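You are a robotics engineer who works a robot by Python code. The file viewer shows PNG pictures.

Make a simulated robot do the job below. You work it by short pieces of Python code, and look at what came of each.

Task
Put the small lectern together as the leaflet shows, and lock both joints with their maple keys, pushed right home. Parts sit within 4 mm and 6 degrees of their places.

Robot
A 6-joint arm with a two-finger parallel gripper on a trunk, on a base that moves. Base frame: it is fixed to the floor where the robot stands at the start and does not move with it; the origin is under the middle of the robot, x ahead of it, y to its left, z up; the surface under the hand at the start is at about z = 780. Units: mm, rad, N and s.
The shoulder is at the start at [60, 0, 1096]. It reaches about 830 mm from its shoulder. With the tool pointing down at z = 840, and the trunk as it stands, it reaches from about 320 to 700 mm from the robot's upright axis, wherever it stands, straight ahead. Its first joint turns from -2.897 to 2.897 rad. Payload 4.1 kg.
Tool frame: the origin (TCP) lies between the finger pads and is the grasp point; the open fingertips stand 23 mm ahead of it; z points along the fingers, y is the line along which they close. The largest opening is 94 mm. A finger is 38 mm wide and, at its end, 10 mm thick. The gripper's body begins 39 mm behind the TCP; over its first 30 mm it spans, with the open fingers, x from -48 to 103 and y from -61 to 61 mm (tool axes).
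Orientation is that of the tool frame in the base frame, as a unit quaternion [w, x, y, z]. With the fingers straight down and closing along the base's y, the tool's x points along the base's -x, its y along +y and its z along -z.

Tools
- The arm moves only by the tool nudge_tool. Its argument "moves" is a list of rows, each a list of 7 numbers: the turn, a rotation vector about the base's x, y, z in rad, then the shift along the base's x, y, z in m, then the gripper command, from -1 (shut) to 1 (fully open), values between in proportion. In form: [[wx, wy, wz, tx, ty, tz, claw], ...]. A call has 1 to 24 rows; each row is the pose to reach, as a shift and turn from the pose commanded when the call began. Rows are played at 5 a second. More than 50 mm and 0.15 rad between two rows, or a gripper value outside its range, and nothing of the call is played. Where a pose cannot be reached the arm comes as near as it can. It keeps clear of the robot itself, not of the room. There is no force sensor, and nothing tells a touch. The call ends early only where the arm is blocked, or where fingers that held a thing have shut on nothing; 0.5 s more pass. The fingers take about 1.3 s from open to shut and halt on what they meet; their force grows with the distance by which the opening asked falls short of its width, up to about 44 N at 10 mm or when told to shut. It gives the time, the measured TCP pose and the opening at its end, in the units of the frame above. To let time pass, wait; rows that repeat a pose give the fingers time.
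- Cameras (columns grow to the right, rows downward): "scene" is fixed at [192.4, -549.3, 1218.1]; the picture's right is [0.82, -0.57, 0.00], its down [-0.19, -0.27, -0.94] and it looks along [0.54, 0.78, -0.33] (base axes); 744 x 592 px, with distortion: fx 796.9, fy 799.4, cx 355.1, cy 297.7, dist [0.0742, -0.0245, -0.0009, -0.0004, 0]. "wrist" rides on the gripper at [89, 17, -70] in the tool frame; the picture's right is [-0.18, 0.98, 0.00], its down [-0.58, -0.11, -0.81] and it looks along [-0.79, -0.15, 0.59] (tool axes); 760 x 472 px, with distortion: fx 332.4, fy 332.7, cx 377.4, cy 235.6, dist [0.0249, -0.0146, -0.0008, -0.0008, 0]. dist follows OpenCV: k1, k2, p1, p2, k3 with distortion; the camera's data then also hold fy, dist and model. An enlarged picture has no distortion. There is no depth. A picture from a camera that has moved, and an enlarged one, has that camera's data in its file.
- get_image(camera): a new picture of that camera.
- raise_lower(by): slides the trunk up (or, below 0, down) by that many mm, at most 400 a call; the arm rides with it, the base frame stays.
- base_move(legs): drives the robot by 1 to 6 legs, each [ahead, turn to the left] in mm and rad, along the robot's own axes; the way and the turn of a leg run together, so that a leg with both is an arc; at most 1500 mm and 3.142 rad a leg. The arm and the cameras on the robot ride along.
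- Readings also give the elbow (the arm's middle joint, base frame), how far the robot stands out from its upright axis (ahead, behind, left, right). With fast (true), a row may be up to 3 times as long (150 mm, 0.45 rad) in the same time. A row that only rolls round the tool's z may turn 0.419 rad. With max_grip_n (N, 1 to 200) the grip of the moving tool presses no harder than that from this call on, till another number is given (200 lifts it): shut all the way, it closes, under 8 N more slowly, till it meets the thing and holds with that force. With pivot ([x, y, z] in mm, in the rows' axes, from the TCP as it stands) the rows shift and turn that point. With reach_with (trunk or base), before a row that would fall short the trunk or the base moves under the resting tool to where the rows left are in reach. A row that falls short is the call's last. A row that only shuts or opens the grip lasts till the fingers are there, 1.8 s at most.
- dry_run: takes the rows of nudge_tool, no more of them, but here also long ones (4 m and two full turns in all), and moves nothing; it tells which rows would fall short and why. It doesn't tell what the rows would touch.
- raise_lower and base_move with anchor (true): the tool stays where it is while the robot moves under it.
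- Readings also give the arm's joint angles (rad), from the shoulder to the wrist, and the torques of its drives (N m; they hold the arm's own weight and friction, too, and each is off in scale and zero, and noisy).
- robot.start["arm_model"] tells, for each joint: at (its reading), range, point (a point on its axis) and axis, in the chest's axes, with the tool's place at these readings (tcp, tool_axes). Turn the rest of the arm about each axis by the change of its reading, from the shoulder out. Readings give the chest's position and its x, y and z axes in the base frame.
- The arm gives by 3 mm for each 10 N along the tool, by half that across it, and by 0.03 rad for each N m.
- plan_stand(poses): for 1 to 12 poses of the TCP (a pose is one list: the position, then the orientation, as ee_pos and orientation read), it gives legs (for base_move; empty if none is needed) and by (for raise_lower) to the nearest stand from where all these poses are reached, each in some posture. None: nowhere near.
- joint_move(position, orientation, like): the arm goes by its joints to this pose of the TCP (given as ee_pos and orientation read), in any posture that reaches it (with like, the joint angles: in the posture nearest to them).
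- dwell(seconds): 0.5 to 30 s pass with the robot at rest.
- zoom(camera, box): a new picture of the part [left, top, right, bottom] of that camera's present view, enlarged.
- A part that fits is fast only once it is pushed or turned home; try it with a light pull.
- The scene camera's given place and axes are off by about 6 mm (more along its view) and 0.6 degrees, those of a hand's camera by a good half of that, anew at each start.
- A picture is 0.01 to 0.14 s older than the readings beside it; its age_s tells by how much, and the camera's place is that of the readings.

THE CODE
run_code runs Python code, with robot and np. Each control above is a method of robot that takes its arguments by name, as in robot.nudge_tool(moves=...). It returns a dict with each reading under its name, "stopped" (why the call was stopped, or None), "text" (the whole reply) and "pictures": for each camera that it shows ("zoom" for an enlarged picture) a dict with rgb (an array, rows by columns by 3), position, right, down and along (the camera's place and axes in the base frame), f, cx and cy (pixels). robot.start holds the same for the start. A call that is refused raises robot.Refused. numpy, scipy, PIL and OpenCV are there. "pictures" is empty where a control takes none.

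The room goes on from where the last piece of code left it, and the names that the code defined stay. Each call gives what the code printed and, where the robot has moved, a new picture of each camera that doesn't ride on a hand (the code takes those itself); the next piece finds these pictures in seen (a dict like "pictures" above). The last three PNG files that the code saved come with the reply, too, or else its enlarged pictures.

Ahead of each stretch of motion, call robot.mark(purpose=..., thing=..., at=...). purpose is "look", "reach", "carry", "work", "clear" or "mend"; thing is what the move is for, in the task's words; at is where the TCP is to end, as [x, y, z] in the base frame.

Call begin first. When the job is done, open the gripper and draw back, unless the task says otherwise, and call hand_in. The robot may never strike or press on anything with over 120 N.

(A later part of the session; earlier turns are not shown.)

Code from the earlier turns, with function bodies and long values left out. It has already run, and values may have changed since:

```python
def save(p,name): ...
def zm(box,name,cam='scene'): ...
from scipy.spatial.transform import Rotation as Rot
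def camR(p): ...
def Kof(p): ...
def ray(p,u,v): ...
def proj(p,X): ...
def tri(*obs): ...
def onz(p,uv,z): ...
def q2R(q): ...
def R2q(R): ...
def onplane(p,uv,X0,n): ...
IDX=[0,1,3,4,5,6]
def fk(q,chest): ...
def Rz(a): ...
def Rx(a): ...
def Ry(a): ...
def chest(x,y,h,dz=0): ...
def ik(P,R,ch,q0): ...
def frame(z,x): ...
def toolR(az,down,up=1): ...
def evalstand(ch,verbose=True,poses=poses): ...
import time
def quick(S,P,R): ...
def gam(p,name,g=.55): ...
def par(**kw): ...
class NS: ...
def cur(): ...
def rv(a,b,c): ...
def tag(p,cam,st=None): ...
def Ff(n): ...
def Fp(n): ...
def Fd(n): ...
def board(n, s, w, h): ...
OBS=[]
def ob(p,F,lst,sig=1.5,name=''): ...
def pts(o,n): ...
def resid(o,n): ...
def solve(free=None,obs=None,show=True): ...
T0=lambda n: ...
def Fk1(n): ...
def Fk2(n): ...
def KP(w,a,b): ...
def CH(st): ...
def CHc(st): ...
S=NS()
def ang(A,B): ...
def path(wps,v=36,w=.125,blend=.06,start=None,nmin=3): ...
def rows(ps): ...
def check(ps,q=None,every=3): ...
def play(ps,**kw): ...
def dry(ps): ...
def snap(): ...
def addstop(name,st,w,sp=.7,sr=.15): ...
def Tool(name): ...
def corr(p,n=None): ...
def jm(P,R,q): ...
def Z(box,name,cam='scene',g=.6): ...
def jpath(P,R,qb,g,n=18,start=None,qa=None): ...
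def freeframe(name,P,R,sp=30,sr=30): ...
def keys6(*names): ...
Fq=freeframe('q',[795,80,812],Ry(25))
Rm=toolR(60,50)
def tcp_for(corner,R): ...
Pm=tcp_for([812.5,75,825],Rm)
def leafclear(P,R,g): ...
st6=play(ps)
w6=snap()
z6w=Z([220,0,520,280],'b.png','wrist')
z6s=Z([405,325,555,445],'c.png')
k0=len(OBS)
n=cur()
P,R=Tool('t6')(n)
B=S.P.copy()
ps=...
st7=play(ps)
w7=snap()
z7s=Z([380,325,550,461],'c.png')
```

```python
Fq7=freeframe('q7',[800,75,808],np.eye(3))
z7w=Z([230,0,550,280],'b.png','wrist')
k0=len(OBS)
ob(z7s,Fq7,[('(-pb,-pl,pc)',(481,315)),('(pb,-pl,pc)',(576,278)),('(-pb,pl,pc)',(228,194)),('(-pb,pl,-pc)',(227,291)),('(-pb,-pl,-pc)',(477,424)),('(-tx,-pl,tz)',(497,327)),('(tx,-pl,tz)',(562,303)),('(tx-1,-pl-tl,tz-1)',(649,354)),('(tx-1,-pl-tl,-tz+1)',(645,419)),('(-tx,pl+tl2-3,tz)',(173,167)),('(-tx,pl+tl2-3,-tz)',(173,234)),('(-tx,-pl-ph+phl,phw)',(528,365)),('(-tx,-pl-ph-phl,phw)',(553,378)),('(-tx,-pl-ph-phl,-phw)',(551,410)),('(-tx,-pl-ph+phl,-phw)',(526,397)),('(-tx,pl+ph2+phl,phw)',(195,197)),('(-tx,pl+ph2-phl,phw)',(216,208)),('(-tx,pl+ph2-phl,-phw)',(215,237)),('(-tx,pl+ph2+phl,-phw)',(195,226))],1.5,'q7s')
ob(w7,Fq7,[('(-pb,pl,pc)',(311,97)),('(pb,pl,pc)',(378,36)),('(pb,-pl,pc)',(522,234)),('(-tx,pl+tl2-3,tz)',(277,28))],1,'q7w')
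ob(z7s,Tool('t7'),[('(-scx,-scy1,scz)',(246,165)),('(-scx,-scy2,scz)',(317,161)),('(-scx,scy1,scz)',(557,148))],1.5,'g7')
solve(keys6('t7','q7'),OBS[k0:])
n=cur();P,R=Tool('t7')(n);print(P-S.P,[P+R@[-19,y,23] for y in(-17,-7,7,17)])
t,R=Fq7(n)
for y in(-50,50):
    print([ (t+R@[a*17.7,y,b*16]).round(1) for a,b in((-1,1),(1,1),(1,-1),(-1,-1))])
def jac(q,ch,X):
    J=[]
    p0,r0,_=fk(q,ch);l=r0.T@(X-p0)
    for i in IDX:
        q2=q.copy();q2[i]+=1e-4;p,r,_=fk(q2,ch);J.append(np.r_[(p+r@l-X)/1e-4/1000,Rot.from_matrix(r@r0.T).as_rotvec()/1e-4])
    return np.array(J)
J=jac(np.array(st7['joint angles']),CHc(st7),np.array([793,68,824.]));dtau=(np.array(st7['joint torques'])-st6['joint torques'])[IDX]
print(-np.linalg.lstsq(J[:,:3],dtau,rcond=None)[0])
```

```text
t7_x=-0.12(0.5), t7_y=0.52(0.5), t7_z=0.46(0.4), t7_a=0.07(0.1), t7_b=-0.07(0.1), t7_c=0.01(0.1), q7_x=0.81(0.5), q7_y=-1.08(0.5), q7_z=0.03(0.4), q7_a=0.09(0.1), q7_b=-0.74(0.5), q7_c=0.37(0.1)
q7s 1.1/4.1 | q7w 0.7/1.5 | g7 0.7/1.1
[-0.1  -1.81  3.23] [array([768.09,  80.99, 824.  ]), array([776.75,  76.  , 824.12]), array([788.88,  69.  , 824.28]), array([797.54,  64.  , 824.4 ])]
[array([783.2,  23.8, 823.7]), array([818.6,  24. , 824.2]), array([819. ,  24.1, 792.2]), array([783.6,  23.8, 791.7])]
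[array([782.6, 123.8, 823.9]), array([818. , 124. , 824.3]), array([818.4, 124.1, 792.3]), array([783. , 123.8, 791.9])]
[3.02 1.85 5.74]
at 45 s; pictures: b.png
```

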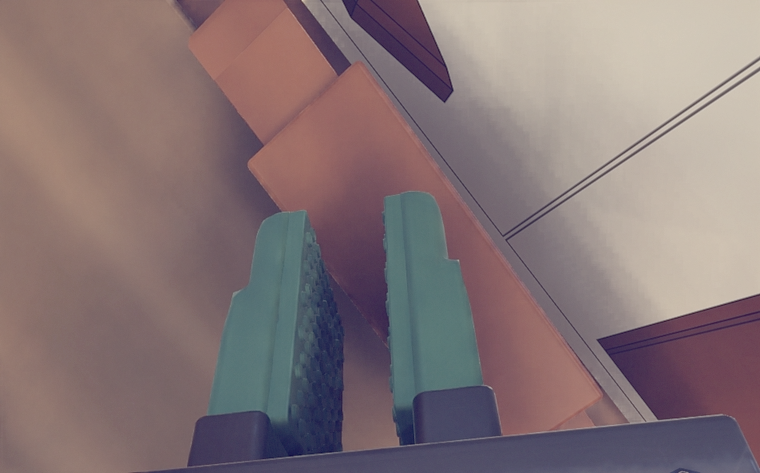

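```python
B=S.P.copy()
arc=[(12.5,29),(9.5,29.2),(6,29.8),(2.5,30.2),(-1,30.3),(-5,30),(-9,29.2),(-13,28),(-17,26.3),(-21,24.6),(-25,23),(-29,22),(-33,22),(-37,23),(-42,26),(-46,34),(-48,48),(-48,60)]
ps=[(B+[u-14.5,0,h-29],S.R,14) for u,h in arc]
robot.mark(purpose='mend',thing='lectern post',at=list(map(float,ps[-1][0])))
st8=play(ps);w8=snap();addstop('t8',st8,w8);save(w8,'a.png');z8s=Z([360,325,530,461],'c.png')
```

```text
t 49.1 cmd [719.98  74.25 881.8 ] ee-cmd [-1.78 -0.05  0.4 ] rot [0.06 0.02 0.19] grip 13.9 q [-0.719, 0.787, 0.0, 1.494, 0.97, 0.386, 1.806] tau [-1.75, -19.48, -0.41, -7.11, 0.35, 0.01, -0.18] trunk [-446.0, 144.0]
cam-based tool - cmd [-1.46 -0.98 -0.22] [-0.23 -0.14  0.09]
fk - cmd [0.17 0.59 3.33] [-0.01 -0.69  0.13]
at 49 s; pictures: scene, a.png, c.png
```

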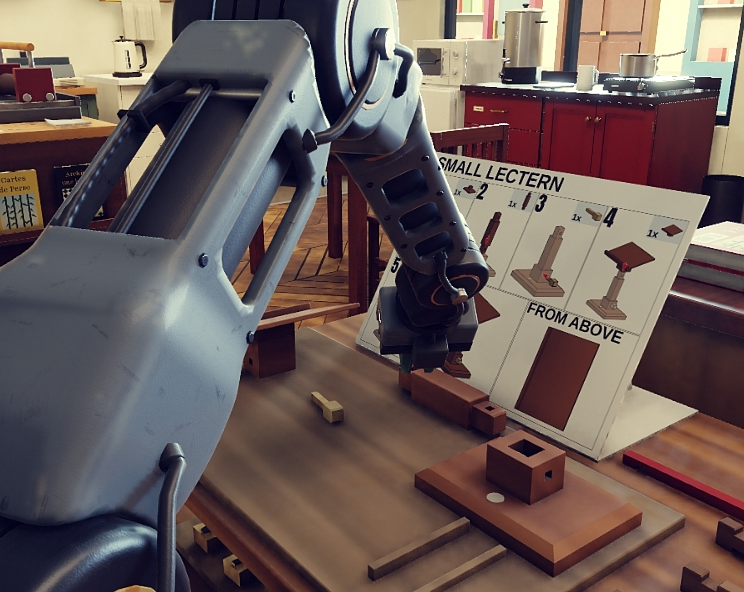

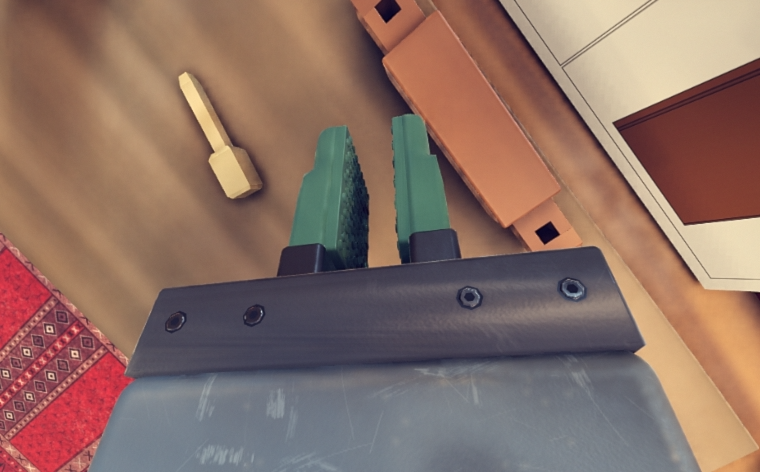

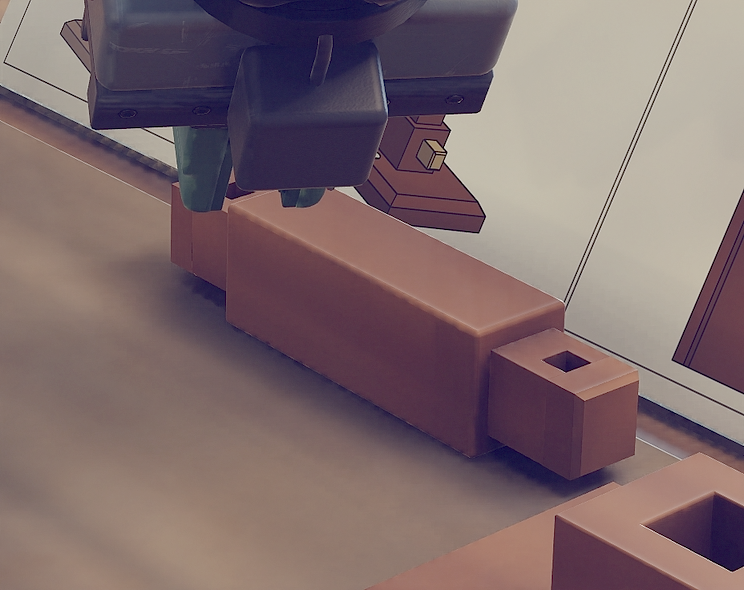

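```python
Fq8=freeframe('q8',[767,75,809.5],Ry(-90))
z8w=Z([320,0,640,265],'b.png','wrist')
k0=len(OBS)
ob(z8s,Fq8,[('(pb,-pl,pc)',(478,335)),('(pb,-pl,-pc)',(565,300)),('(pb,pl,pc)',(227,202)),('(-pb,pl,pc)',(225,321)),('(-pb,-pl,pc)',(472,459)),('(tx,-pl,tz)',(492,349)),('(tx,-pl,-tz)',(553,327)),('(tx-1,-pl-tl,-tz+1)',(639,380)),('(-tx+1,-pl-tl,-tz+1)',(635,453)),('(tx-1,-pl-tl,tz-1)',(584,401)),('(tx,pl+tl2-3,tz)',(171,184)),('(-tx,pl+tl2-3,tz)',(171,261)),('(tx,-pl-ph+phl,phw)',(543,359)),('(tx,-pl-ph-phl,phw)',(566,373)),('(tx,-pl-ph-phl,-phw)',(591,363)),('(tx,-pl-ph+phl,-phw)',(568,350))],1.5,'q8s')
ob(w8,Fq8,[('(pb,pl,pc)',(382,59)),('(pb,pl,-pc)',(439,11)),('(pb,-pl,-pc)',(562,187)),('(pb,-pl,pc)',(505,228)),('(tx,-pl-ph,0)',(547.5,232.5)),('(tx,pl+ph2,0)',(388,9))],.8,'q8w')
ob(z8s,Tool('t8'),[('(-scx,-scy1,scz)',(127,114)),('(-scx,-scy2,scz)',(202,111)),('(-scx,scy1,scz)',(455,100))],1.5,'g8')
solve(keys6('t8','q8'),OBS[k0:])
n=cur();P,R=Tool('t8')(n);print(P-S.P)
t,Rp=Fq8(n);print(t,Rp);yaw=np.degrees(np.arctan2(Rp[1,1],Rp[0,1]));print(yaw)
Rp=Rz(yaw-90)@Ry(-90);t[2]=n.zm+17.8
beta=50
Rg=toolR(yaw,beta);Pg=t+Rz(yaw-90)@[0,8,15.5]
hp=(Rg.T@(t-Pg),Rg.T@Rp);tf,Rf=Ff(n);tpf=tf+[0,0,n.SH+n.pl]
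for sgn in(1,-1):
    Rpf=Rf@np.array([[0,sgn,0],[0,0,-1],[-sgn,0,0]]).T;Rpl=Rpf@hp[1].T;Ppl=tpf-Rpl@hp[0];print(Ppl,Rpl[:,2]);evalstand(CHc(S.st),poses=[('pl',Ppl,Rpl),('pre',Ppl+[0,0,60],Rpl)])
evalstand(CHc(S.st),poses=[('pick',Pg,Rg)]);print(leafclear(Pg,Rg,50))
```

```text
t8_x=-0.02(0.4), t8_y=0.49(0.5), t8_z=0.67(0.4), t8_a=0.14(0.1), t8_b=-0.17(0.1), t8_c=-0.00(0.1), q8_x=0.47(0.5), q8_y=-0.44(0.5), q8_z=0.03(0.4), q8_a=0.12(0.1), q8_b=0.17(0.5), q8_c=0.46(0.1)
q8s 1.2/3.1 | q8w 1.2/2.8 | g8 0.7/1.2
[-1.64 -0.02  0.76]
[767.47  74.56 809.53] [[ 0.   -0.01 -1.  ]
 [-0.    1.   -0.01]
 [ 1.    0.    0.  ]]
90.46356667641864
[693.96 -95.97 893.28] [ 0.03 -0.77 -0.64]
pl         [-0.79  0.99  1.16 -0.69  1.58  2.35] [-0.79  0.99  1.16  2.45 -1.58 -0.79]
pre        [-0.79  0.89  1.14 -0.7   1.66  2.28] [-0.79  0.89  1.14  2.45 -1.66 -0.86]
[ 695.07 -126.95  893.28] [-0.03  0.77 -0.64]
pl         [-0.24  0.72  1.67 -2.08 -1.07  0.9 ] [-0.24  0.72  1.67  1.07  1.07 -2.24]
pre        [-0.24  0.6   1.66 -2.13 -1.13  1.03] [-0.24  0.6   1.66  1.01  1.13 -2.11]
pick       [-0.62  1.21  0.88 -2.31 -0.92 -1.61] [-0.62  1.21  0.88  0.83  0.92  1.53]
18.5490284313656
at 49 s; pictures: b.png
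```

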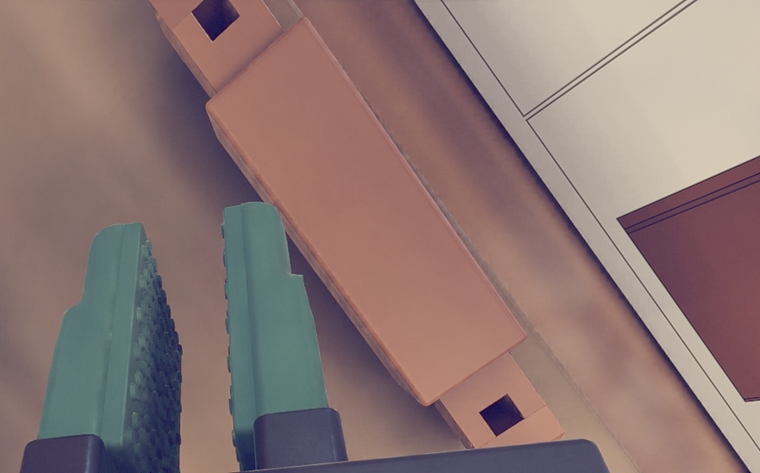

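```python
S.P=S.P+np.array([-1.2,-0.2,0.4])
ps=path([(Pg+[0,-8,62],Rg,50),(Pg+[0,-3,30],Rg,48),(Pg,Rg,48)],v=20,w=.1,blend=.04);check(ps,every=2);print(dry(ps))
robot.mark(purpose='mend',thing='lectern post',at=list(map(float,Pg)))
st9=play(ps+[(Pg,Rg,0)]);w9=snap();addstop('t9',st9,w9);z9w=Z([200,0,520,280],'b.png','wrist');z9s=Z([370,325,540,461],'c.png')
```

```text
0 [721.  74. 882.] [-0.71  0.8   1.48  0.97  0.41  1.8 ] 
2 [736.  74. 884.] [-0.67  0.87  1.35  0.92  0.58  1.71] 
4 [753.  74. 886.] [-0.63  0.97  1.15  0.85  0.79  1.63] 
6 [767.  76. 880.] [-0.61  1.09  0.93  0.8   0.97  1.58] 
8 [767.  81. 844.] [-0.62  1.17  0.9   0.82  0.93  1.55] 
10 [767.  83. 825.] [-0.62  1.21  0.88  0.83  0.92  1.53] 
every row is in reach
t 52.6 cmd [767.41  82.56 825.07] ee-cmd [-0.11 -2.16  0.83] rot [-0.05  0.03  0.15] grip 31.7 q [-0.62, 1.203, 0.0, 0.878, 0.827, 0.915, 1.531] tau [-1.77, -21.84, -0.18, -7.79, 0.46, 0.17, -0.22] trunk [-446.0, 144.0]
cam-based tool - cmd [-0.86 -1.4   0.34] [ 0.01 -0.28 -0.01]
fk - cmd [1.19 0.24 3.65] [-0.01 -0.52  0.1 ]
at 53 s; pictures: scene, b.png, c.png
```

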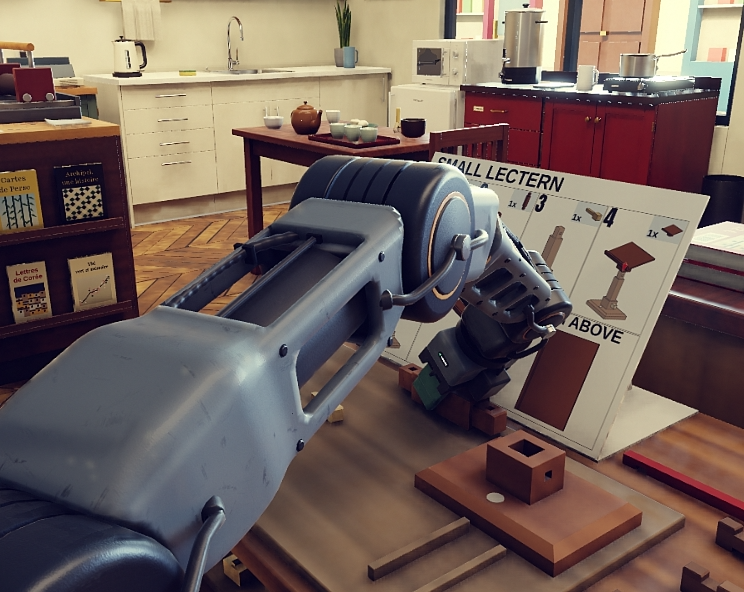

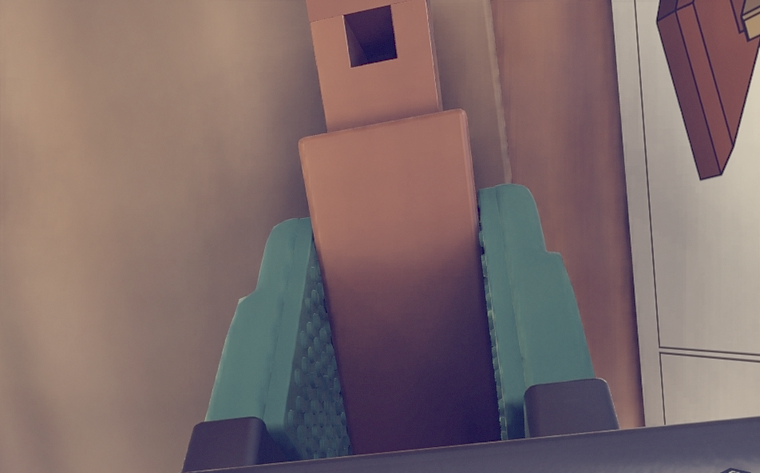

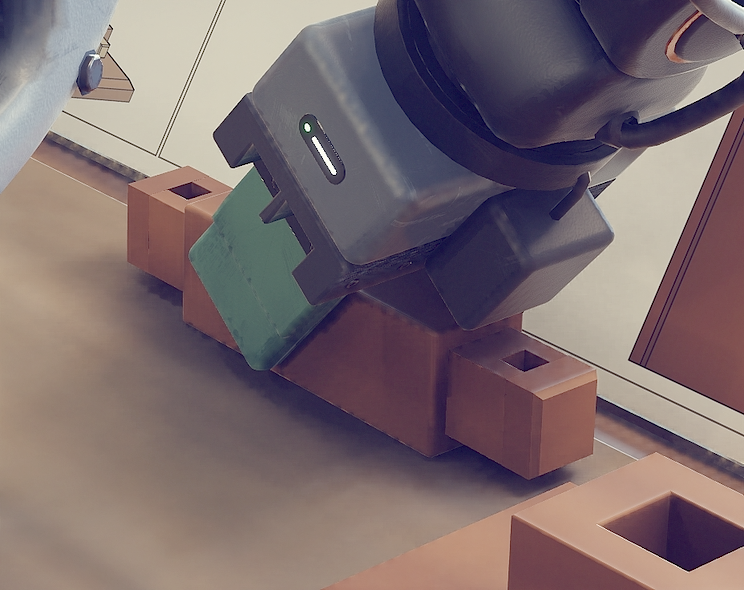

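```python
n=cur();P,R=Tool('t9')(n);hp=(R.T@(t-P),R.T@Rp);hp[0][1]=0
hp=(hp[0],Rg.T@Rp)
Rpf=Rf@np.array([[0,1,0],[0,0,-1],[-1,0,0]]).T;Rpl=Rpf@hp[1].T;Ppl=tpf-Rpl@hp[0]
def sl(A,B,u): return Rot.from_rotvec(u*Rot.from_matrix(B@A.T).as_rotvec()).as_matrix()@A
ps=path([(S.P+[-12,0,45],sl(S.R,Rpl,.03),0),([705,20,925],sl(S.R,Rpl,.62),0),(Ppl+[0,8,60],Rpl,0),(Ppl+[0,0,41],Rpl,0)],v=22,w=.088,blend=.035)
check(ps);print(len(ps),dry(ps+[(Ppl,Rpl,0)]))
print([tuple((p+r@(hp[0]+hp[1]@[0,83,0])).round().astype(int).tolist()) for p,r,g in ps])
robot.mark(purpose='carry',thing='lectern post',at=list(map(float,Ppl)))
assert len(ps)<=24
st10=play(ps);w10=snap();addstop('t10',st10,w10);z10w=Z([200,0,520,280],'a.png','wrist');z10t=Z([440,215,660,390],'b.png');z10s=Z([455,385,595,497],'c.png')
```

```text
0 [766.  83. 830.] [-0.62  1.19  0.89  0.82  0.92  1.54] 
3 [752.  78. 873.] [-0.65  1.06  0.98  0.65  0.94  1.69] 
6 [738.  61. 889.] [-0.69  1.    0.98  0.34  1.03  1.92] 
9 [724.  43. 905.] [-0.74  0.98  0.95  0.07  1.19  2.1 ] 
12 [710.  26. 920.] [-0.79  0.98  0.91 -0.15  1.37  2.21] 
15 [702. -10. 933.] [-0.81  0.96  0.94 -0.36  1.52  2.25] 
18 [697. -56. 946.] [-0.81  0.93  1.03 -0.56  1.62  2.27] 
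21 [694. -93. 940.] [-0.79  0.92  1.14 -0.69  1.65  2.3 ] 
22 [694. -95. 936.] [-0.79  0.92  1.15 -0.69  1.64  2.3 ] 
23 every row is in reach
[(765, 159, 814), (761, 159, 828), (756, 157, 843), (751, 152, 848), (746, 144, 848), (742, 135, 847), (737, 126, 846), (732, 117, 846), (728, 106, 846), (723, 96, 846), (718, 85, 847), (714, 74, 848), (709, 62, 850), (706, 48, 852), (703, 29, 854), (702, 7, 857), (700, -15, 860), (699, -37, 864), (697, -59, 868), (696, -80, 872), (695, -99, 871), (695, -109, 863), (695, -111, 859)]
t 57.7 cmd [693.94 -95.39 936.06] ee-cmd [ 1.26 -0.11 -1.16] rot [-0.05 -0.09  0.04] grip 31.7 q [-0.789, 0.92, 0.0, 1.143, -0.7, 1.635, 2.309] tau [-2.02, -20.67, -0.27, -6.95, -0.8, 0.86, -0.13] trunk [-446.0, 144.0]
cam-based tool - cmd [ 1.17 -1.17 -0.3 ] [-0.08 -0.14  0.24]
fk - cmd [1.7  0.37 1.2 ] [-0.04 -0.66  0.08]
at 58 s; pictures: scene, a.png, b.png, c.png
```

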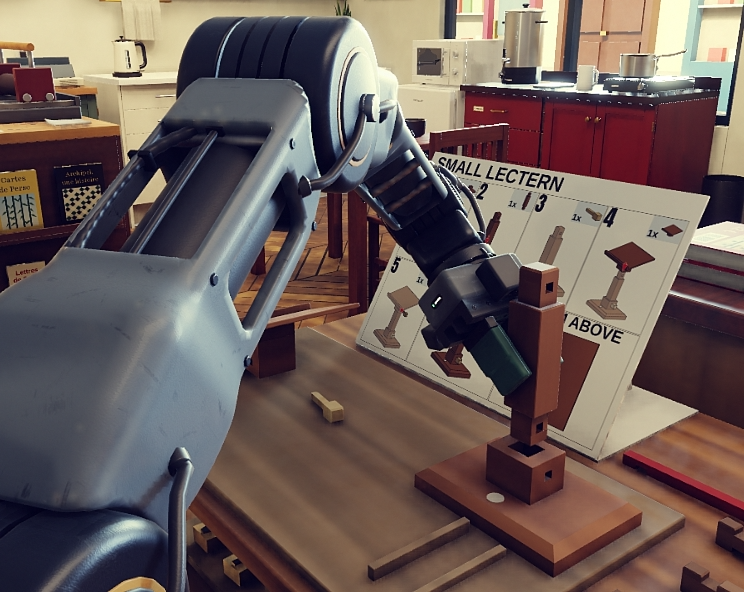

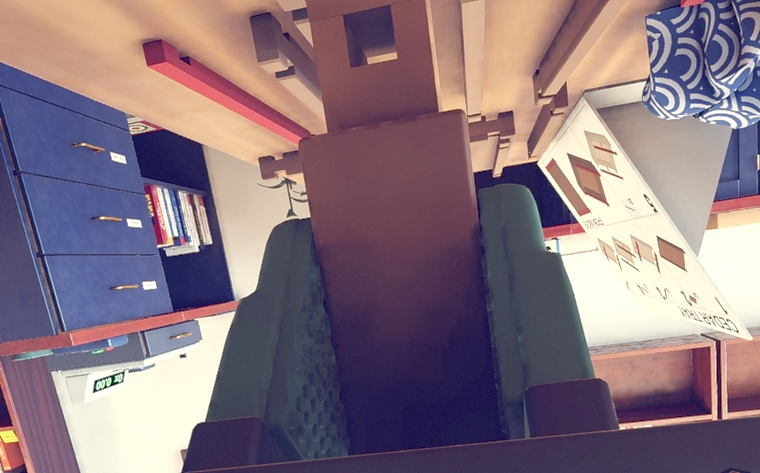

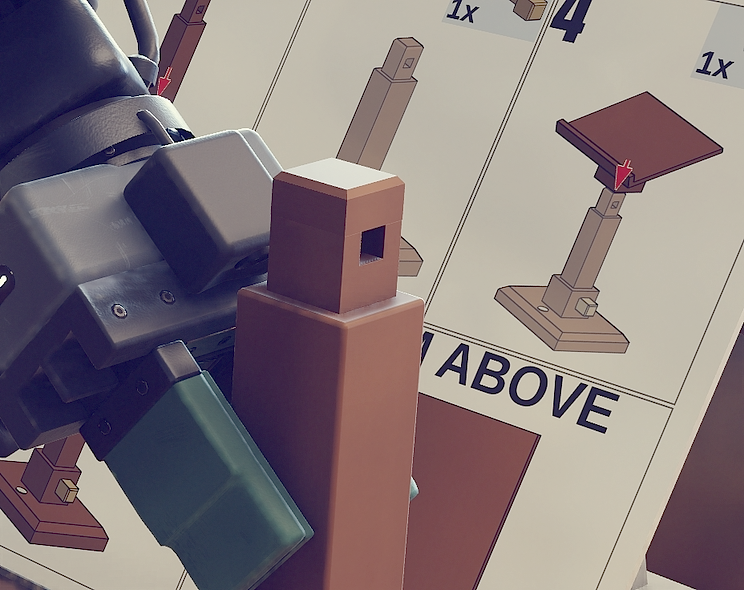

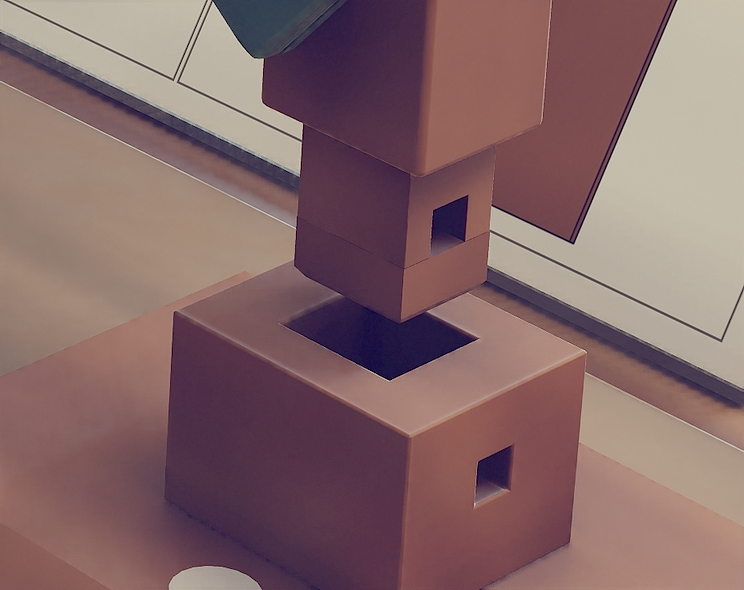

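```python
Hp=freeframe('hp',hp[0],hp[1],1.0,.4)
def held(stop,H):
    T=Tool(stop)
    def F(n): P,R=T(n);t,r=H(n);return P+R@t,R@r
    return F
par(tc=(3,1),ti=(1.3,.5))
F10=held('t10',Hp);F9=held('t9',Hp)
ob(z10s,F10,[('(-pb,pl,pc)',(418,178)),('(pb,pl,pc)',(261,103)),('(-pb,pl,-pc)',(543,123)),('(-tx,pl+ph2+phl,tz)',(404,268)),('(tx,pl+ph2+phl,tz)',(298,216)),('(-tx,pl+ph2+phl,-tz)',(490,231)),('(-tx,pl+tl2-3,tz)',(402,321)),('(tx,pl+tl2-3,tz)',(294,267)),('(-tx,pl+tl2-3,-tz)',(486,281)),('(-tx,pl+ph2-phl,phw)',(433,209)),('(-tx,pl+ph2-phl,-phw)',(469,194)),('(-tx,pl+ph2+phl,-phw)',(465,241)),('(-tx,pl+ph2+phl,phw)',(430,256))],1.5,'p10s')
ob(z10t,F10,[('(-tx+ti,-pl-tl,tz-ti)',(348,191)),('(tx-ti,-pl-tl,tz-ti)',(284,169)),('(tx-ti,-pl-tl,-tz+ti)',(332,157)),('(-tx+ti,-pl-tl,-tz+ti)',(397,177)),('(-tx,-pl-tl+tc,tz)',(346,201)),('(tx,-pl-tl+tc,tz)',(273,178)),('(-tx,-pl-tl+tc,-tz)',(405,184)),('(-tx,-pl-ph-phl,phw)',(362,232)),('(-tx,-pl-ph-phl,-phw)',(385,226)),('(-tx,-pl-ph+phl,-phw)',(383,259)),('(-tx,-pl-ph+phl,phw)',(360,266)),('(-pb,-pl,pc)',(343,324)),('(pb,-pl,pc)',(237,289)),('(-pb,-pl,-pc)',(425,298))],1.5,'p10t')
ob(z10t,Tool('t10'),[('(-scx,-scy1,scz)',(119,311)),('(-scx,-scy2,scz)',(168,297))],1.5,'g10')
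wl=[('(tx,pl+ph2+phl,phw)',(343,14)),('(tx,pl+ph2+phl,-phw)',(391,5)),('(tx,pl+ph2-phl,-phw)',(398,58)),('(tx,pl+ph2-phl,phw)',(351,67)),('(pb,pl,pc)',(298,138)),('(pb,pl,-pc)',(467,108))]
ob(z10w,F10,wl,1.5,'p10w')
ob(z9s,F9,[('(-pb,pl,pc)',(183,321)),('(-pb,-pl,pc)',(429,459)),('(tx,-pl,tz)',(450,349)),('(tx-ti,-pl-tl,-tz+ti)',(597,381)),('(-tx+ti,-pl-tl,-tz+ti)',(593,454)),('(tx-ti,-pl-tl,tz-ti)',(542,401)),('(tx,pl+tl2-3,tz)',(127,184)),('(-tx,pl+tl2-3,tz)',(127,261)),('(tx,pl+tl2-3,-tz)',(187,166)),('(tx,-pl-ph+phl,phw)',(501,359)),('(tx,-pl-ph-phl,phw)',(524,373)),('(tx,-pl-ph-phl,-phw)',(549,363)),('(tx,-pl-ph+phl,-phw)',(526,350)),('(tx,pl+ph2,0)',(189,191))],1.5,'p9s')
ob(z10s,Ff,[('(-Sx,-Sy,SH)',(410,437)),('(-Sx,Sy,SH)',(173,312)),('(Sx,-Sy,SH)',(588,353)),('(-Mx,-My,SH)',(390,381)),('(-Mx,My,SH)',(280,324)),('(Mx,-My,SH)',(480,339))],name='f10')
t0=time.time();solve();print(time.time()-t0)
n=cur();t,R=F10(n);tf,Rf=Ff(n);Rpf=Rf@np.array([[0,1,0],[0,0,-1],[-1,0,0]]).T
print('tip rel mortise',Rf.T@(t+R@[0,n.pl+n.tl,0]-tf-[0,0,n.SH]),'rot err',np.degrees(Rot.from_matrix(R@Rpf.T).as_rotvec()))
```

```text
sx=-2.04(1.0), sy=-6.43(1.3), sz=1.44(0.8), sa=0.65(0.0), sb=0.06(0.1), sc=-0.53(0.1), wx=-3.57(0.3), wy=-1.33(0.2), wz=-5.88(0.3), wa=-0.26(0.1), wb=-0.02(0.1), wc=-0.14(0.1), zm=791.68(0.5), fx=694.33(0.5), fy=-111.69(0.4), fa=2.05(0.1), Sx=22.83(0.1), Sy=26.88(0.1), SH=59.69(0.2), Mx=11.55(0.1), My=12.49(0.1), Bx=60.13(0.2), By=85.12(0.2), B1=13.75(0.3), B2=21.82(0.2), Bc=9.21(0.2), Hx=4.52(0.1), Hz=4.52(0.1), Hc=15.96(0.2), Hox=-0.05(0.2), px=706.38(0.4), py=138.57(0.5), pa=2.61(0.1), pb=17.54(0.1), pc=15.83(0.1), pl=49.74(0.1), tx=11.91(0.1), tz=10.87(0.1), tl=32.08(0.2), tl2=33.59(0.1), ph=16.06(0.1), ph2=16.40(0.1), phw=4.50(0.1), phl=4.44(0.1), dx=658.37(0.6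), dy=307.36(0.8), da=-91.33(0.2), dW=99.80(0.4), dt=19.87(0.2), dh=60.65(0.4), dlo=65.71(1.4), dhi=71.84(0.7), dth=5.55(0.5), dle=9.72(0.6), dlw=6.14(1.3), dHc=15.84(0.3), dseam=49.72(0.3), scx=26.62(0.2), scy1=39.51(0.1), scy2=21.67(0.1), scz=-48.38(0.2), padz=-29.03(0.3), pady=47.91(0.2), kw=7.99(0.1), kh=8.04(0.1), kl=27.27(0.3), kc=2.14(0.2), ki=1.45(0.1), uw=3.98(0.1), uh=4.03(0.1), ul=48.81(0.3), uc=5.99(0.3), ui=1.21(0.1), k1x=648.75(0.4), k1y=150.92(0.5), k1a=-11.08(0.2), k1t=-5.07(0.2), k2x=491.61(0.7), k2y=340.68(1.0), k2a=-6.18(0.1), k2t=-5.04(0.2), t0_x=0.08(0.4), t0_y=0.08(0.5), t0_z=-0.11(0.4), t0_a=-0.06(0.1), t0_b=-0.04(0.1), t0_c=-0.07(0.1), t1_x=0.16(0.4), t1_y=-0.20(0.5), t1_z=0.48(0.4), t1_a=-0.12(0.1), t1_b=0.01(0.1), t1_c=-0.01(0.1), t2_x=0.18(0.4), t2_y=-0.07(0.5), t2_z=-0.69(0.4), t2_a=0.04(0.1), t2_b=0.05(0.1), t2_c=-0.03(0.1), t3_x=0.08(0.5), t3_y=-0.41(0.5), t3_z=-0.06(0.6), t3_a=-0.01(0.1), t3_b=0.00(0.1), t3_c=0.04(0.1), fsx=10.05(0.1), fsy=15.27(0.4), fsz=-32.81(0.2), t4_x=-0.00(0.7), t4_y=-0.00(0.7), t4_z=-0.00(0.7), t4_a=-0.00(0.1), t4_b=0.00(0.1), t4_c=0.00(0.1), t5_x=0.23(0.6), t5_y=-0.68(0.5), t5_z=0.21(0.6), t5_a=-0.05(0.1), t5_b=-0.03(0.1), t5_c=-0.06(0.1), q_x=13.22(0.5), q_y=-6.35(0.5), q_z=-9.47(0.5), q_a=0.07(0.1), q_b=5.80(0.3), q_c=0.14(0.1), t6_x=0.05(0.4), t6_y=0.90(0.5), t6_z=-0.41(0.4), t6_a=0.08(0.1), t6_b=-0.08(0.1), t6_c=0.06(0.1), t7_x=-0.16(0.5), t7_y=0.36(0.5), t7_z=0.15(0.4), t7_a=0.07(0.1), t7_b=-0.04(0.1), t7_c=0.01(0.1), q7_x=0.83(0.6), q7_y=-1.13(0.6), q7_z=-0.32(0.5), q7_a=0.10(0.1), q7_b=-0.68(0.5), q7_c=0.41(0.2), t8_x=-0.04(0.5), t8_y=0.29(0.5), t8_z=0.29(0.4), t8_a=0.08(0.1), t8_b=-0.09(0.1), t8_c=-0.02(0.1), q8_x=0.45(0.5), q8_y=-0.57(0.6), q8_z=-0.29(0.5), q8_a=0.12(0.2), q8_b=0.14(0.5), q8_c=0.46(0.2), t9_x=-0.21(0.5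), t9_y=-0.01(0.5), t9_z=-0.18(0.5), t9_a=0.05(0.1), t9_b=0.00(0.1), t9_c=-0.01(0.1), t10_x=-0.36(0.5), t10_y=-0.13(0.5), t10_z=0.25(0.4), t10_a=-0.08(0.1), t10_b=-0.01(0.1), t10_c=-0.00(0.1), hp_x=-0.62(0.2), hp_y=0.23(0.2), hp_z=-0.77(0.3), hp_a=0.18(0.2), hp_b=0.07(0.1), hp_c=0.07(0.2), tc=2.07(0.3), ti=1.47(0.1)
fl 2.3/4.4 | fr 2.0/2.9 | g 1.0/1.8 | scr 0.4/0.7 | fs 0.6/1.3 | fb 0.7/1.7 | fw 0.6/1.1 | ps 1.3/3.8 | pw 1.4/3.3 | ds 0.6/1.4 | db 0.8/1.5 | dw 1.8/4.3 | k1s 0.8/1.7 | k2s 0.5/1.3 | k1w 0.9/2.3 | fA 0.6/1.3 | fB 0.6/2.0 | gA 0.8/1.7 | gB 0.7/1.7 | g0 0.7/1.1 | p3 1.0/2.0 | k3 1.1/2.9 | q5s 0.9/2.2 | q5w 0.8/1.6 | f5 0.7/1.3 | q6w 1.0/1.6 | k6 0.7/1.7 | g6 0.5/0.9 | q7s 1.0/3.7 | q7w 0.6/0.9 | g7 0.4/0.5 | q8s 1.2/3.3 | q8w 1.0/2.4 | g8 0.4/0.6 | p10s 0.8/1.9 | p10t 0.9/2.4 | g10 0.6/0.8 | p10w 0.7/1.3 | p9s 0.8/1.6 | f10 0.7/1.3
8.896841049194336
tip rel mortise [ 1.36 -0.48  9.63] rot err [-0.07 -0.06 -0.05]
at 58 s; pictures: none, as the robot has not moved
```

```python
d=tf+[0,0,n.SH]-(t+R@[0,n.pl,0]);Phome=S.P+d;print(d,Phome)
robot.mark(purpose='carry',thing='lectern post',at=list(map(float,Phome)))
ps=[(Phome+[0,0,h],S.R,0) for h in(40,37,34,31,28,25)]
st11=play(ps);w11=snap();addstop('t11',st11,w11);z11s=Z([455,385,595,497],'c.png')
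```

```text
[ -1.34   0.39 -41.7 ] [692.6  -94.99 894.36]
t 59.2 cmd [692.6  -94.99 919.36] ee-cmd [-0.1  -1.21 -0.16] rot [ 0.25 -0.38 -0.  ] grip 31.7 q [-0.791, 0.937, 0.0, 1.161, -0.696, 1.604, 2.337] tau [-1.47, -19.34, -0.06, -6.17, -0.63, 1.28, -0.32] trunk [-446.0, 144.0]
cam-based tool - cmd [ 0.87 -1.61  0.93] [ 0.04 -0.31  0.25]
fk - cmd [1.43 0.53 1.56] [ 0.25 -0.92  0.05]
at 59 s; pictures: scene, c.png
```

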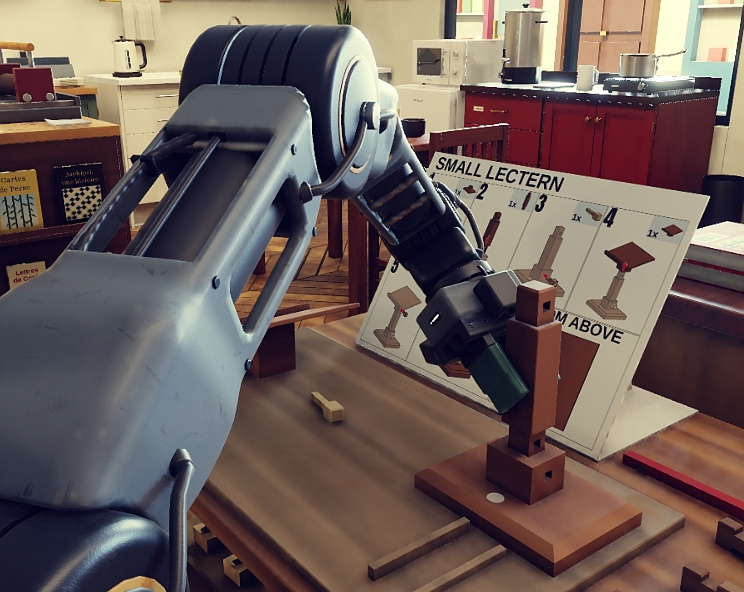

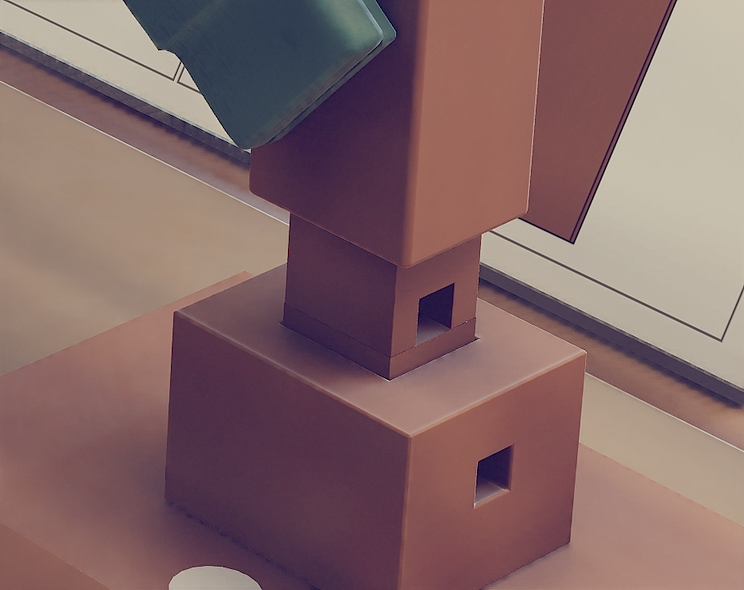

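```python
robot.mark(purpose='work',thing='lectern post',at=list(map(float,Phome)))
ps=[(Phome+[0,0,h],S.R,0) for h in(22,17,12,7,3,0,-2,-3.5)]
st12=play(ps);w12=snap();addstop('t12',st12,w12);z12s=Z([455,385,595,497],'c.png');z12w=Z([200,0,520,280],'a.png','wrist');z12h=Z([520,435,582,492],'b.png')
```

```text
t 61.0 cmd [692.6  -94.99 890.86] ee-cmd [0.4  0.49 3.84] rot [ 0.03 -0.38  0.  ] grip 31.7 q [-0.791, 0.983, 0.0, 1.157, -0.698, 1.576, 2.363] tau [-1.65, -15.52, -0.54, -4.64, 0.16, 0.45, -0.2] trunk [-446.0, 144.0]
cam-based tool - cmd [ 1.47 -0.08  5.06] [-0.08 -0.31  0.35]
fk - cmd [1.81 0.21 5.56] [-0.01 -0.87  0.02]
at 61 s; pictures: scene, c.png, a.png, b.png
```

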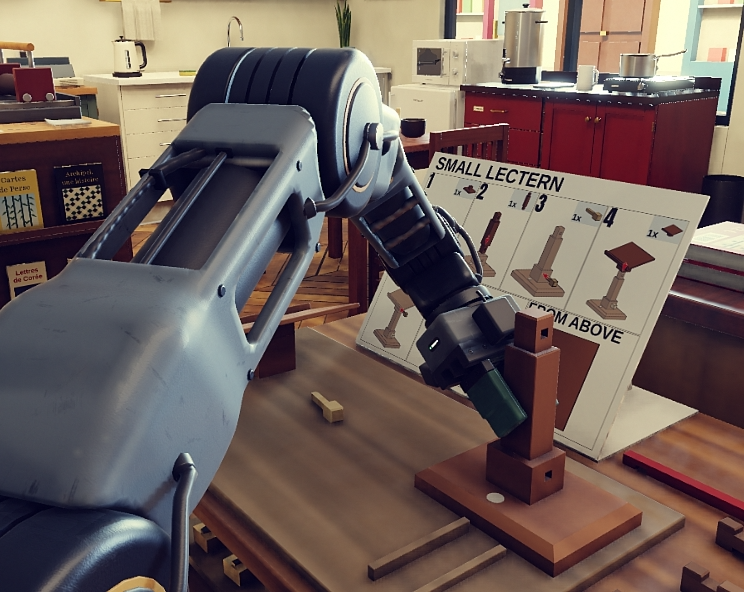

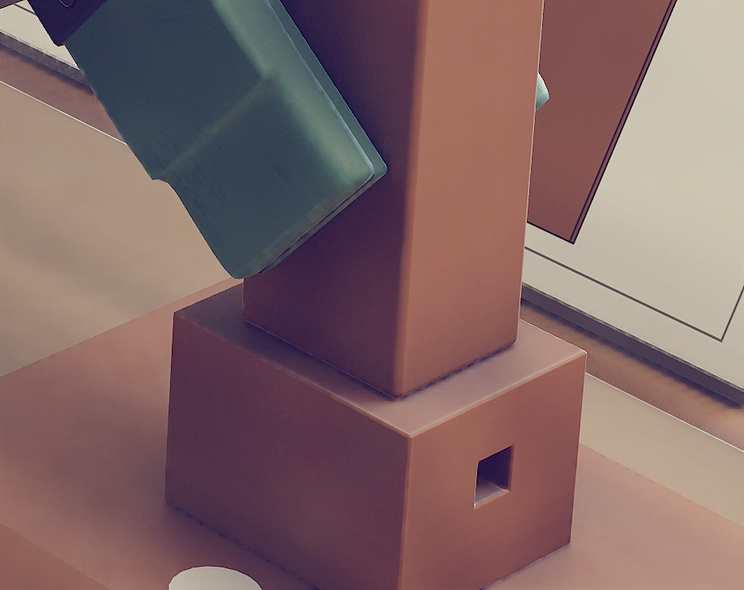

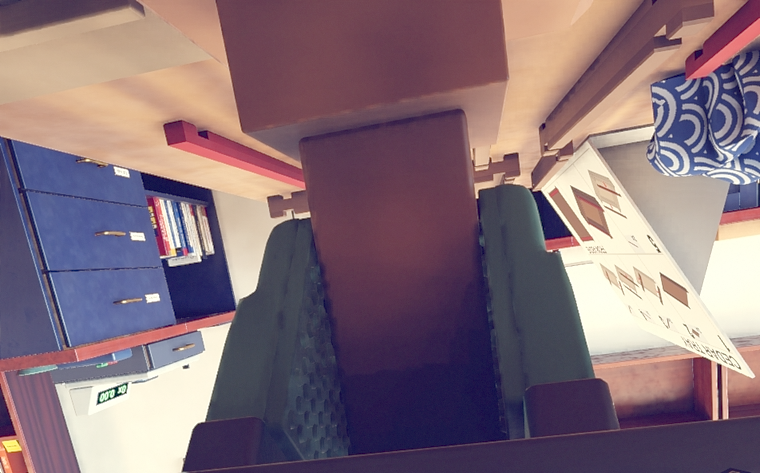

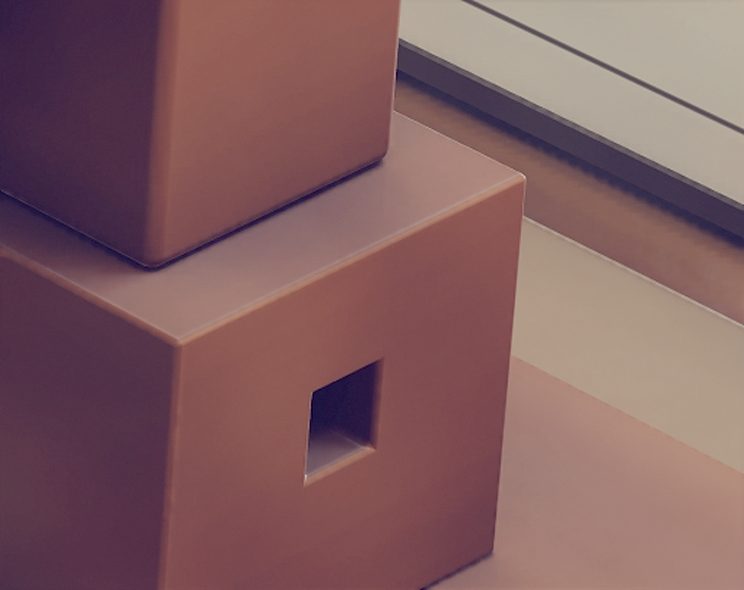

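```python
F12=held('t12',Hp);k0=len(OBS)
ob(z12s,F12,[('(-pb,pl,pc)',(397,400)),('(pb,pl,pc)',(243,321)),('(-pb,pl,-pc)',(517,343))],1.5,'p12')
ob(z12w,Ff,[('(-Sx,Sy,SH)',(242,133)),('(Sx,Sy,SH)',(509,80))],1.5,'f12')
solve(keys6('t12'),OBS[k0:]);n=cur();t,R=F12(n);print('shoulder rel',Rf.T@(t+R@[0,n.pl,0]-tf-[0,0,n.SH]))
# key grasp in key frame
def keygrasp(alpha,y0,clear,Fk):
    t,R=Fk(cur());Rl=toolR(90,alpha)
    zc=(n.zm+clear-t[2]-R[2,1]*y0)/R[2,2];Pl=np.array([0,y0,zc])-Rl@[-19,0,23]
    return t+R@Pl,R@Rl,(-Rl.T@Pl,Rl.T)
Pk,Rk,hk=keygrasp(22,-14.5,1.8,Fk1);print(Pk,hk)
th=tf+Rf@[0,-n.Sy,n.SH-n.Hc];Rki=Rf@hk[1].T;Pki=th-Rki@hk[0];print(Pki)
for nm,l in dict(low=(-19,0,23),up=(19,0,23),box=(-48,0,-50),box2=(-48,0,-92),body=(-27,0,-39),bodyup=(27,0,-39),cam=(103,17,-66),cam2=(112,17,-80)).items():
    print(nm,Rf.T@(Pki+Rki@l-th),'pick z',(Pk+Rk@l)[2]-n.zm,(Pk+Rk@l).round())
evalstand(CHc(S.st),poses=[('pick',Pk,Rk),('pre',Pki-Rf@[0,60,0],Rki),('in',Pki,Rki)])
print('wrist at pick',Pk-177*Rk[:,2])
```

```text
t12_x=-0.47(0.2), t12_y=-1.49(0.2), t12_z=-0.98(0.1), t12_a=-0.01(0.1), t12_b=0.01(0.1), t12_c=0.00(0.1)
p12 1.3/2.3 | f12 0.5/0.7
shoulder rel [-0.25 -0.41  0.42]
[643.57 124.5  820.86] (array([-6.77, -0.  , 33.7 ]), array([[ 0.  ,  0.37,  0.93],
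       [ 1.  , -0.  ,  0.  ],
       [ 0.  ,  0.93, -0.37]]))
[ 696.32 -167.25  854.31]
low [  0.   -14.5   -7.33] pick z 1.7999999999999545 [646. 136. 793.]
up [ 0.   -0.26 27.9 ] pick z 35.6384354338993 [649. 153. 827.]
box [ -0.   -93.05  -6.87] pick z 9.191830112740831 [631.  59. 801.]
box2 [  -0.   -131.99    8.86] pick z 28.302347495013237 [624.  23. 820.]
body [ -0.   -74.98   8.48] pick z 22.886882610804264 [635.  78. 815.]
bodyup [ -0.   -54.75  58.54] pick z 70.97308033266131 [639. 102. 863.]
cam [ 17.   -51.32 139.12] pick z 150.93528380334942 [658. 110. 943.]
cam2 [ 17.   -60.93 152.71] pick z 165.31982255108312 [656. 101. 957.]
pick       [-0.76  0.95  1.65 -1.14 -0.78 -2.57] [-0.76  0.95  1.65  2.    0.78  0.57]
pre        [ 0.02  0.94  1.57 -1.98 -1.39 -2.51] [0.02 0.94 1.57 1.16 1.39 0.63]
in         [-0.1   0.92  1.62 -1.88 -1.32 -2.51] [-0.1   0.92  1.62  1.26  1.32  0.63]
wrist at pick [613.28 -30.18 901.4 ]
at 61 s; pictures: none, as the robot has not moved
```

```python
import itertools
def boxpts(lo,hi,step=7):
    g=[np.linspace(a,b,max(2,int((b-a)/step)+2)) for a,b in zip(lo,hi)];X=np.array(list(itertools.product(*g)))
    return X[((X==lo)|(X==hi)).any(1)]
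BODY=np.r_[boxpts([-27,-51,-100],[27,51,-39]),boxpts([-48,-20,-92],[-27,17,-50])]
def grip_geo(g):
    f=np.r_[boxpts([-19,g/2,2],[19,g/2+10,23],4),boxpts([-19,g/2,-28],[19,g/2+13,2],4),boxpts([-21,g/2+1,-39],[21,g/2+15,-28],4)]
    cyl=np.array([[43*np.cos(a),43*np.sin(a),z] for a in np.linspace(0,6.28,30) for z in(-100,-120,-145)])
    return dict(fing=(np.r_[f,f*[1,-1,1]],0),body=(BODY,0),flange=(cyl,0),cam=(np.array([[97,18,-80.]]),24),stalk=(np.linspace([35,7,-108],[90,17,-88],6),12),wrist=(np.array([[0,0,-177.]]),64))
def sdbox(X,t,R,h):
    q=np.abs((X-t)@R)-h;return np.linalg.norm(np.maximum(q,0),axis=1)+np.minimum(q.max(1),0)
def deskboxes(t,R):
    n=cur();Rb=R@Ry(-n.dt)
    return dict(dsock=(t+R@[0,0,30],R,[n.Sx,n.Sy,30]),dboard=(t+R@board(n,(n.dhi-n.dlo)/2,0,3),Rb,[(n.dhi+n.dlo)/2,n.dW,3]),dledge=(t+R@board(n,-n.dlo+3,0,11),Rb,[3,n.dW,5]))
def keyboxes(nm,t,R): return {nm+'h':(t+R@[0,-13.6,0],R,[8,13.6,8]),nm+'s':(t+R@[0,24.5,0],R,[4,24.5,4])}
n=cur();tf,Rf=Ff(n)
WORLD=dict(mat=(np.array([628,85,785.7]),Rz(2.5),[164,305,6]),table=(np.array([760,-300,759.4]),Rz(2.5),[280,720,20]),base=(tf+[0,0,11],Rf,[60,85,11]),sock=(tf+[0,0,30],Rf,[n.Sx,n.Sy,30]),post=(tf+[0,0,109.5],Rf,[16,17.7,50]),ten=(tf+[0,0,175.5],Rf,[11,12,16]),
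 rails=(np.array([568,-137,797.7]),Rz(2.5),[57,28,6]),leaf=(np.array([912,120,930]),Ry(32),[2,215,180]),others=(np.array([760,-480,790]),np.eye(3),[110,215,12]))
WORLD.update(deskboxes(*Fd(n)));WORLD.update(keyboxes('k1',*Fk1(n)));WORLD.update(keyboxes('k2',*Fk2(n)))
def clear(ps,heldpts=None,lim=15,q=None,start=None):
    best={};q=np.array(S.st['joint angles']) if q is None else q;ch=CHc(S.st);prev=start or (S.P,S.R,S.g);mx=0;ma=0
    for i,(P,R,g) in enumerate(ps):
        mx=max(mx,np.linalg.norm(P-prev[0]));ma=max(ma,ang(R,prev[1]))
        q,e=ik(P,R,ch,q);j=fk(q,ch)[2]
        for u in(.5,1):
            Pu=prev[0]+(P-prev[0])*u;Ru=sl(prev[1],R,u);G={k:(Pu+v@Ru.T,r) for k,(v,r) in grip_geo(max(g,getattr(S,'hw',0))).items()}
            if heldpts is not None:G['held']=(Pu+heldpts@Ru.T,0)
            if u==1:G['fore']=(np.linspace(j[3],j[4],10),48)
            for k,(X,r) in G.items():
                for o,b in WORLD.items():
                    d=sdbox(X,*b).min()-r
                    if d<best.get((k,o),(lim,))[0]:best[(k,o)]=(round(float(d),1),i)
        prev=(P,R,g)
    print(len(ps),'rows, max step',round(mx,1),round(ma,3),best);return q
Pk,Rk,hk=keygrasp(20,-12.5,1.8,Fk1)
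Pa=Phome.copy();Ra=S.R.copy()
rel=[(Pa,Ra,0),(Pa,Ra,50)]
ps=path([(Pa+[0,50,22],sl(Ra,Rk,.04),50),([655,85,925],sl(Ra,Rk,.6),40),(Pk+[-2,-8,50],sl(Ra,Rk,.97),34),(Pk+[0,0,18],Rk,34)],start=(Pa,Ra,50),v=28,w=.125,blend=.035)
check(ps);clear(ps,start=(Pa,Ra,50));print(dry(rel+ps))
```

```text
0 [693. -89. 897.] [-0.8   0.99  1.14 -0.68  1.59  2.35] 
3 [689. -32. 917.] [-0.85  0.99  1.   -0.53  1.59  2.33] 
6 [677.   9. 920.] [-0.84  0.87  1.12 -0.28  1.34  2.35] 
9 [665.  51. 923.] [-0.83  0.76  1.27 -0.01  1.04  2.3 ] 
12 [654.  87. 920.] [-0.81  0.69  1.44  0.38  0.73  2.07] 
15 [648. 103. 895.] [-0.77  0.71  1.63  1.18  0.55  1.35] 
18 [643. 119. 861.] [-0.76  0.83  1.69  1.91  0.73  0.67] 
20 [644. 126. 838.] [-0.76  0.91  1.67  2.01  0.8   0.57] 
21 rows, max step 23.6 0.119 {('fing', 'sock'): (14.7, 0), ('fing', 'post'): (8.0, 0), ('body', 'post'): (14.4, 0), ('body', 'ten'): (14.9, 0), ('fing', 'k1h'): (9.4, 20)}
every row is in reach
at 61 s; pictures: scene
```

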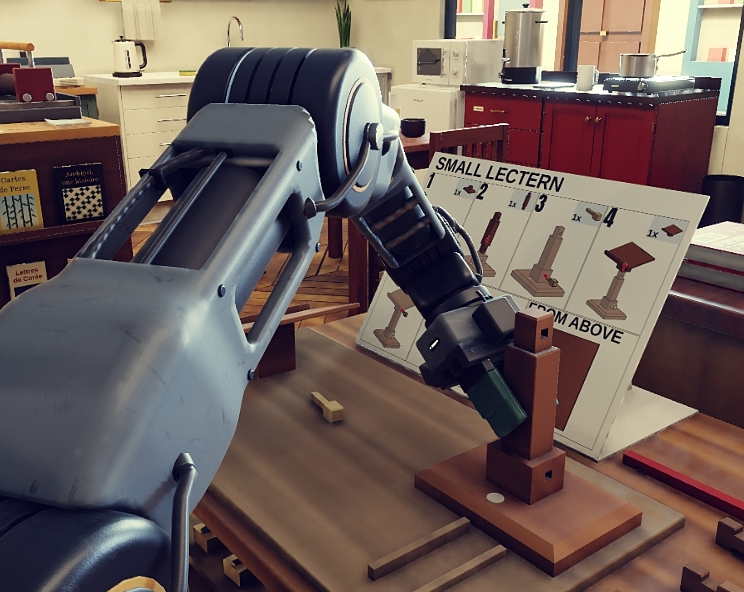

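```python
robot.mark(purpose='clear',thing='lectern post',at=list(map(float,Pa)))
play(rel)
robot.mark(purpose='reach',thing='first maple key',at=list(map(float,Pk)))
st13=play(ps);w13=snap();addstop('t13',st13,w13);z13w=Z([230,20,520,280],'a.png','wrist',.8);z13s=Z([285,320,435,440],'b.png');z13p=Z([410,300,670,508],'c.png')
```

```text
t 61.9 cmd [692.6  -94.99 894.36] ee-cmd [-0.2  -0.81  0.44] rot [-0.01 -0.34 -0.11] grip 49.5 q [-0.792, 0.981, 0.0, 1.161, -0.698, 1.576, 2.365] tau [-1.52, -19.57, -0.39, -7.21, -0.73, 0.75, -0.22] trunk [-446.0, 144.0]
t 66.5 cmd [643.78 125.54 838.43] ee-cmd [-0.58 -1.84 -0.73] rot [ 0.13 -0.32 -0.08] grip 33.6 q [-0.757, 0.909, 0.0, 1.667, 2.021, 0.799, 0.555] tau [-1.94, -18.76, -0.38, -5.94, 0.22, 1.01, -0.17] trunk [-446.0, 144.0]
cam-based tool - cmd [ 0.13 -1.97  0.45] [-0.03 -0.5  -0.16]
fk - cmd [ 2.23 -0.45  2.56] [ 0.05 -0.91 -0.06]
at 67 s; pictures: scene, a.png, b.png, c.png
```

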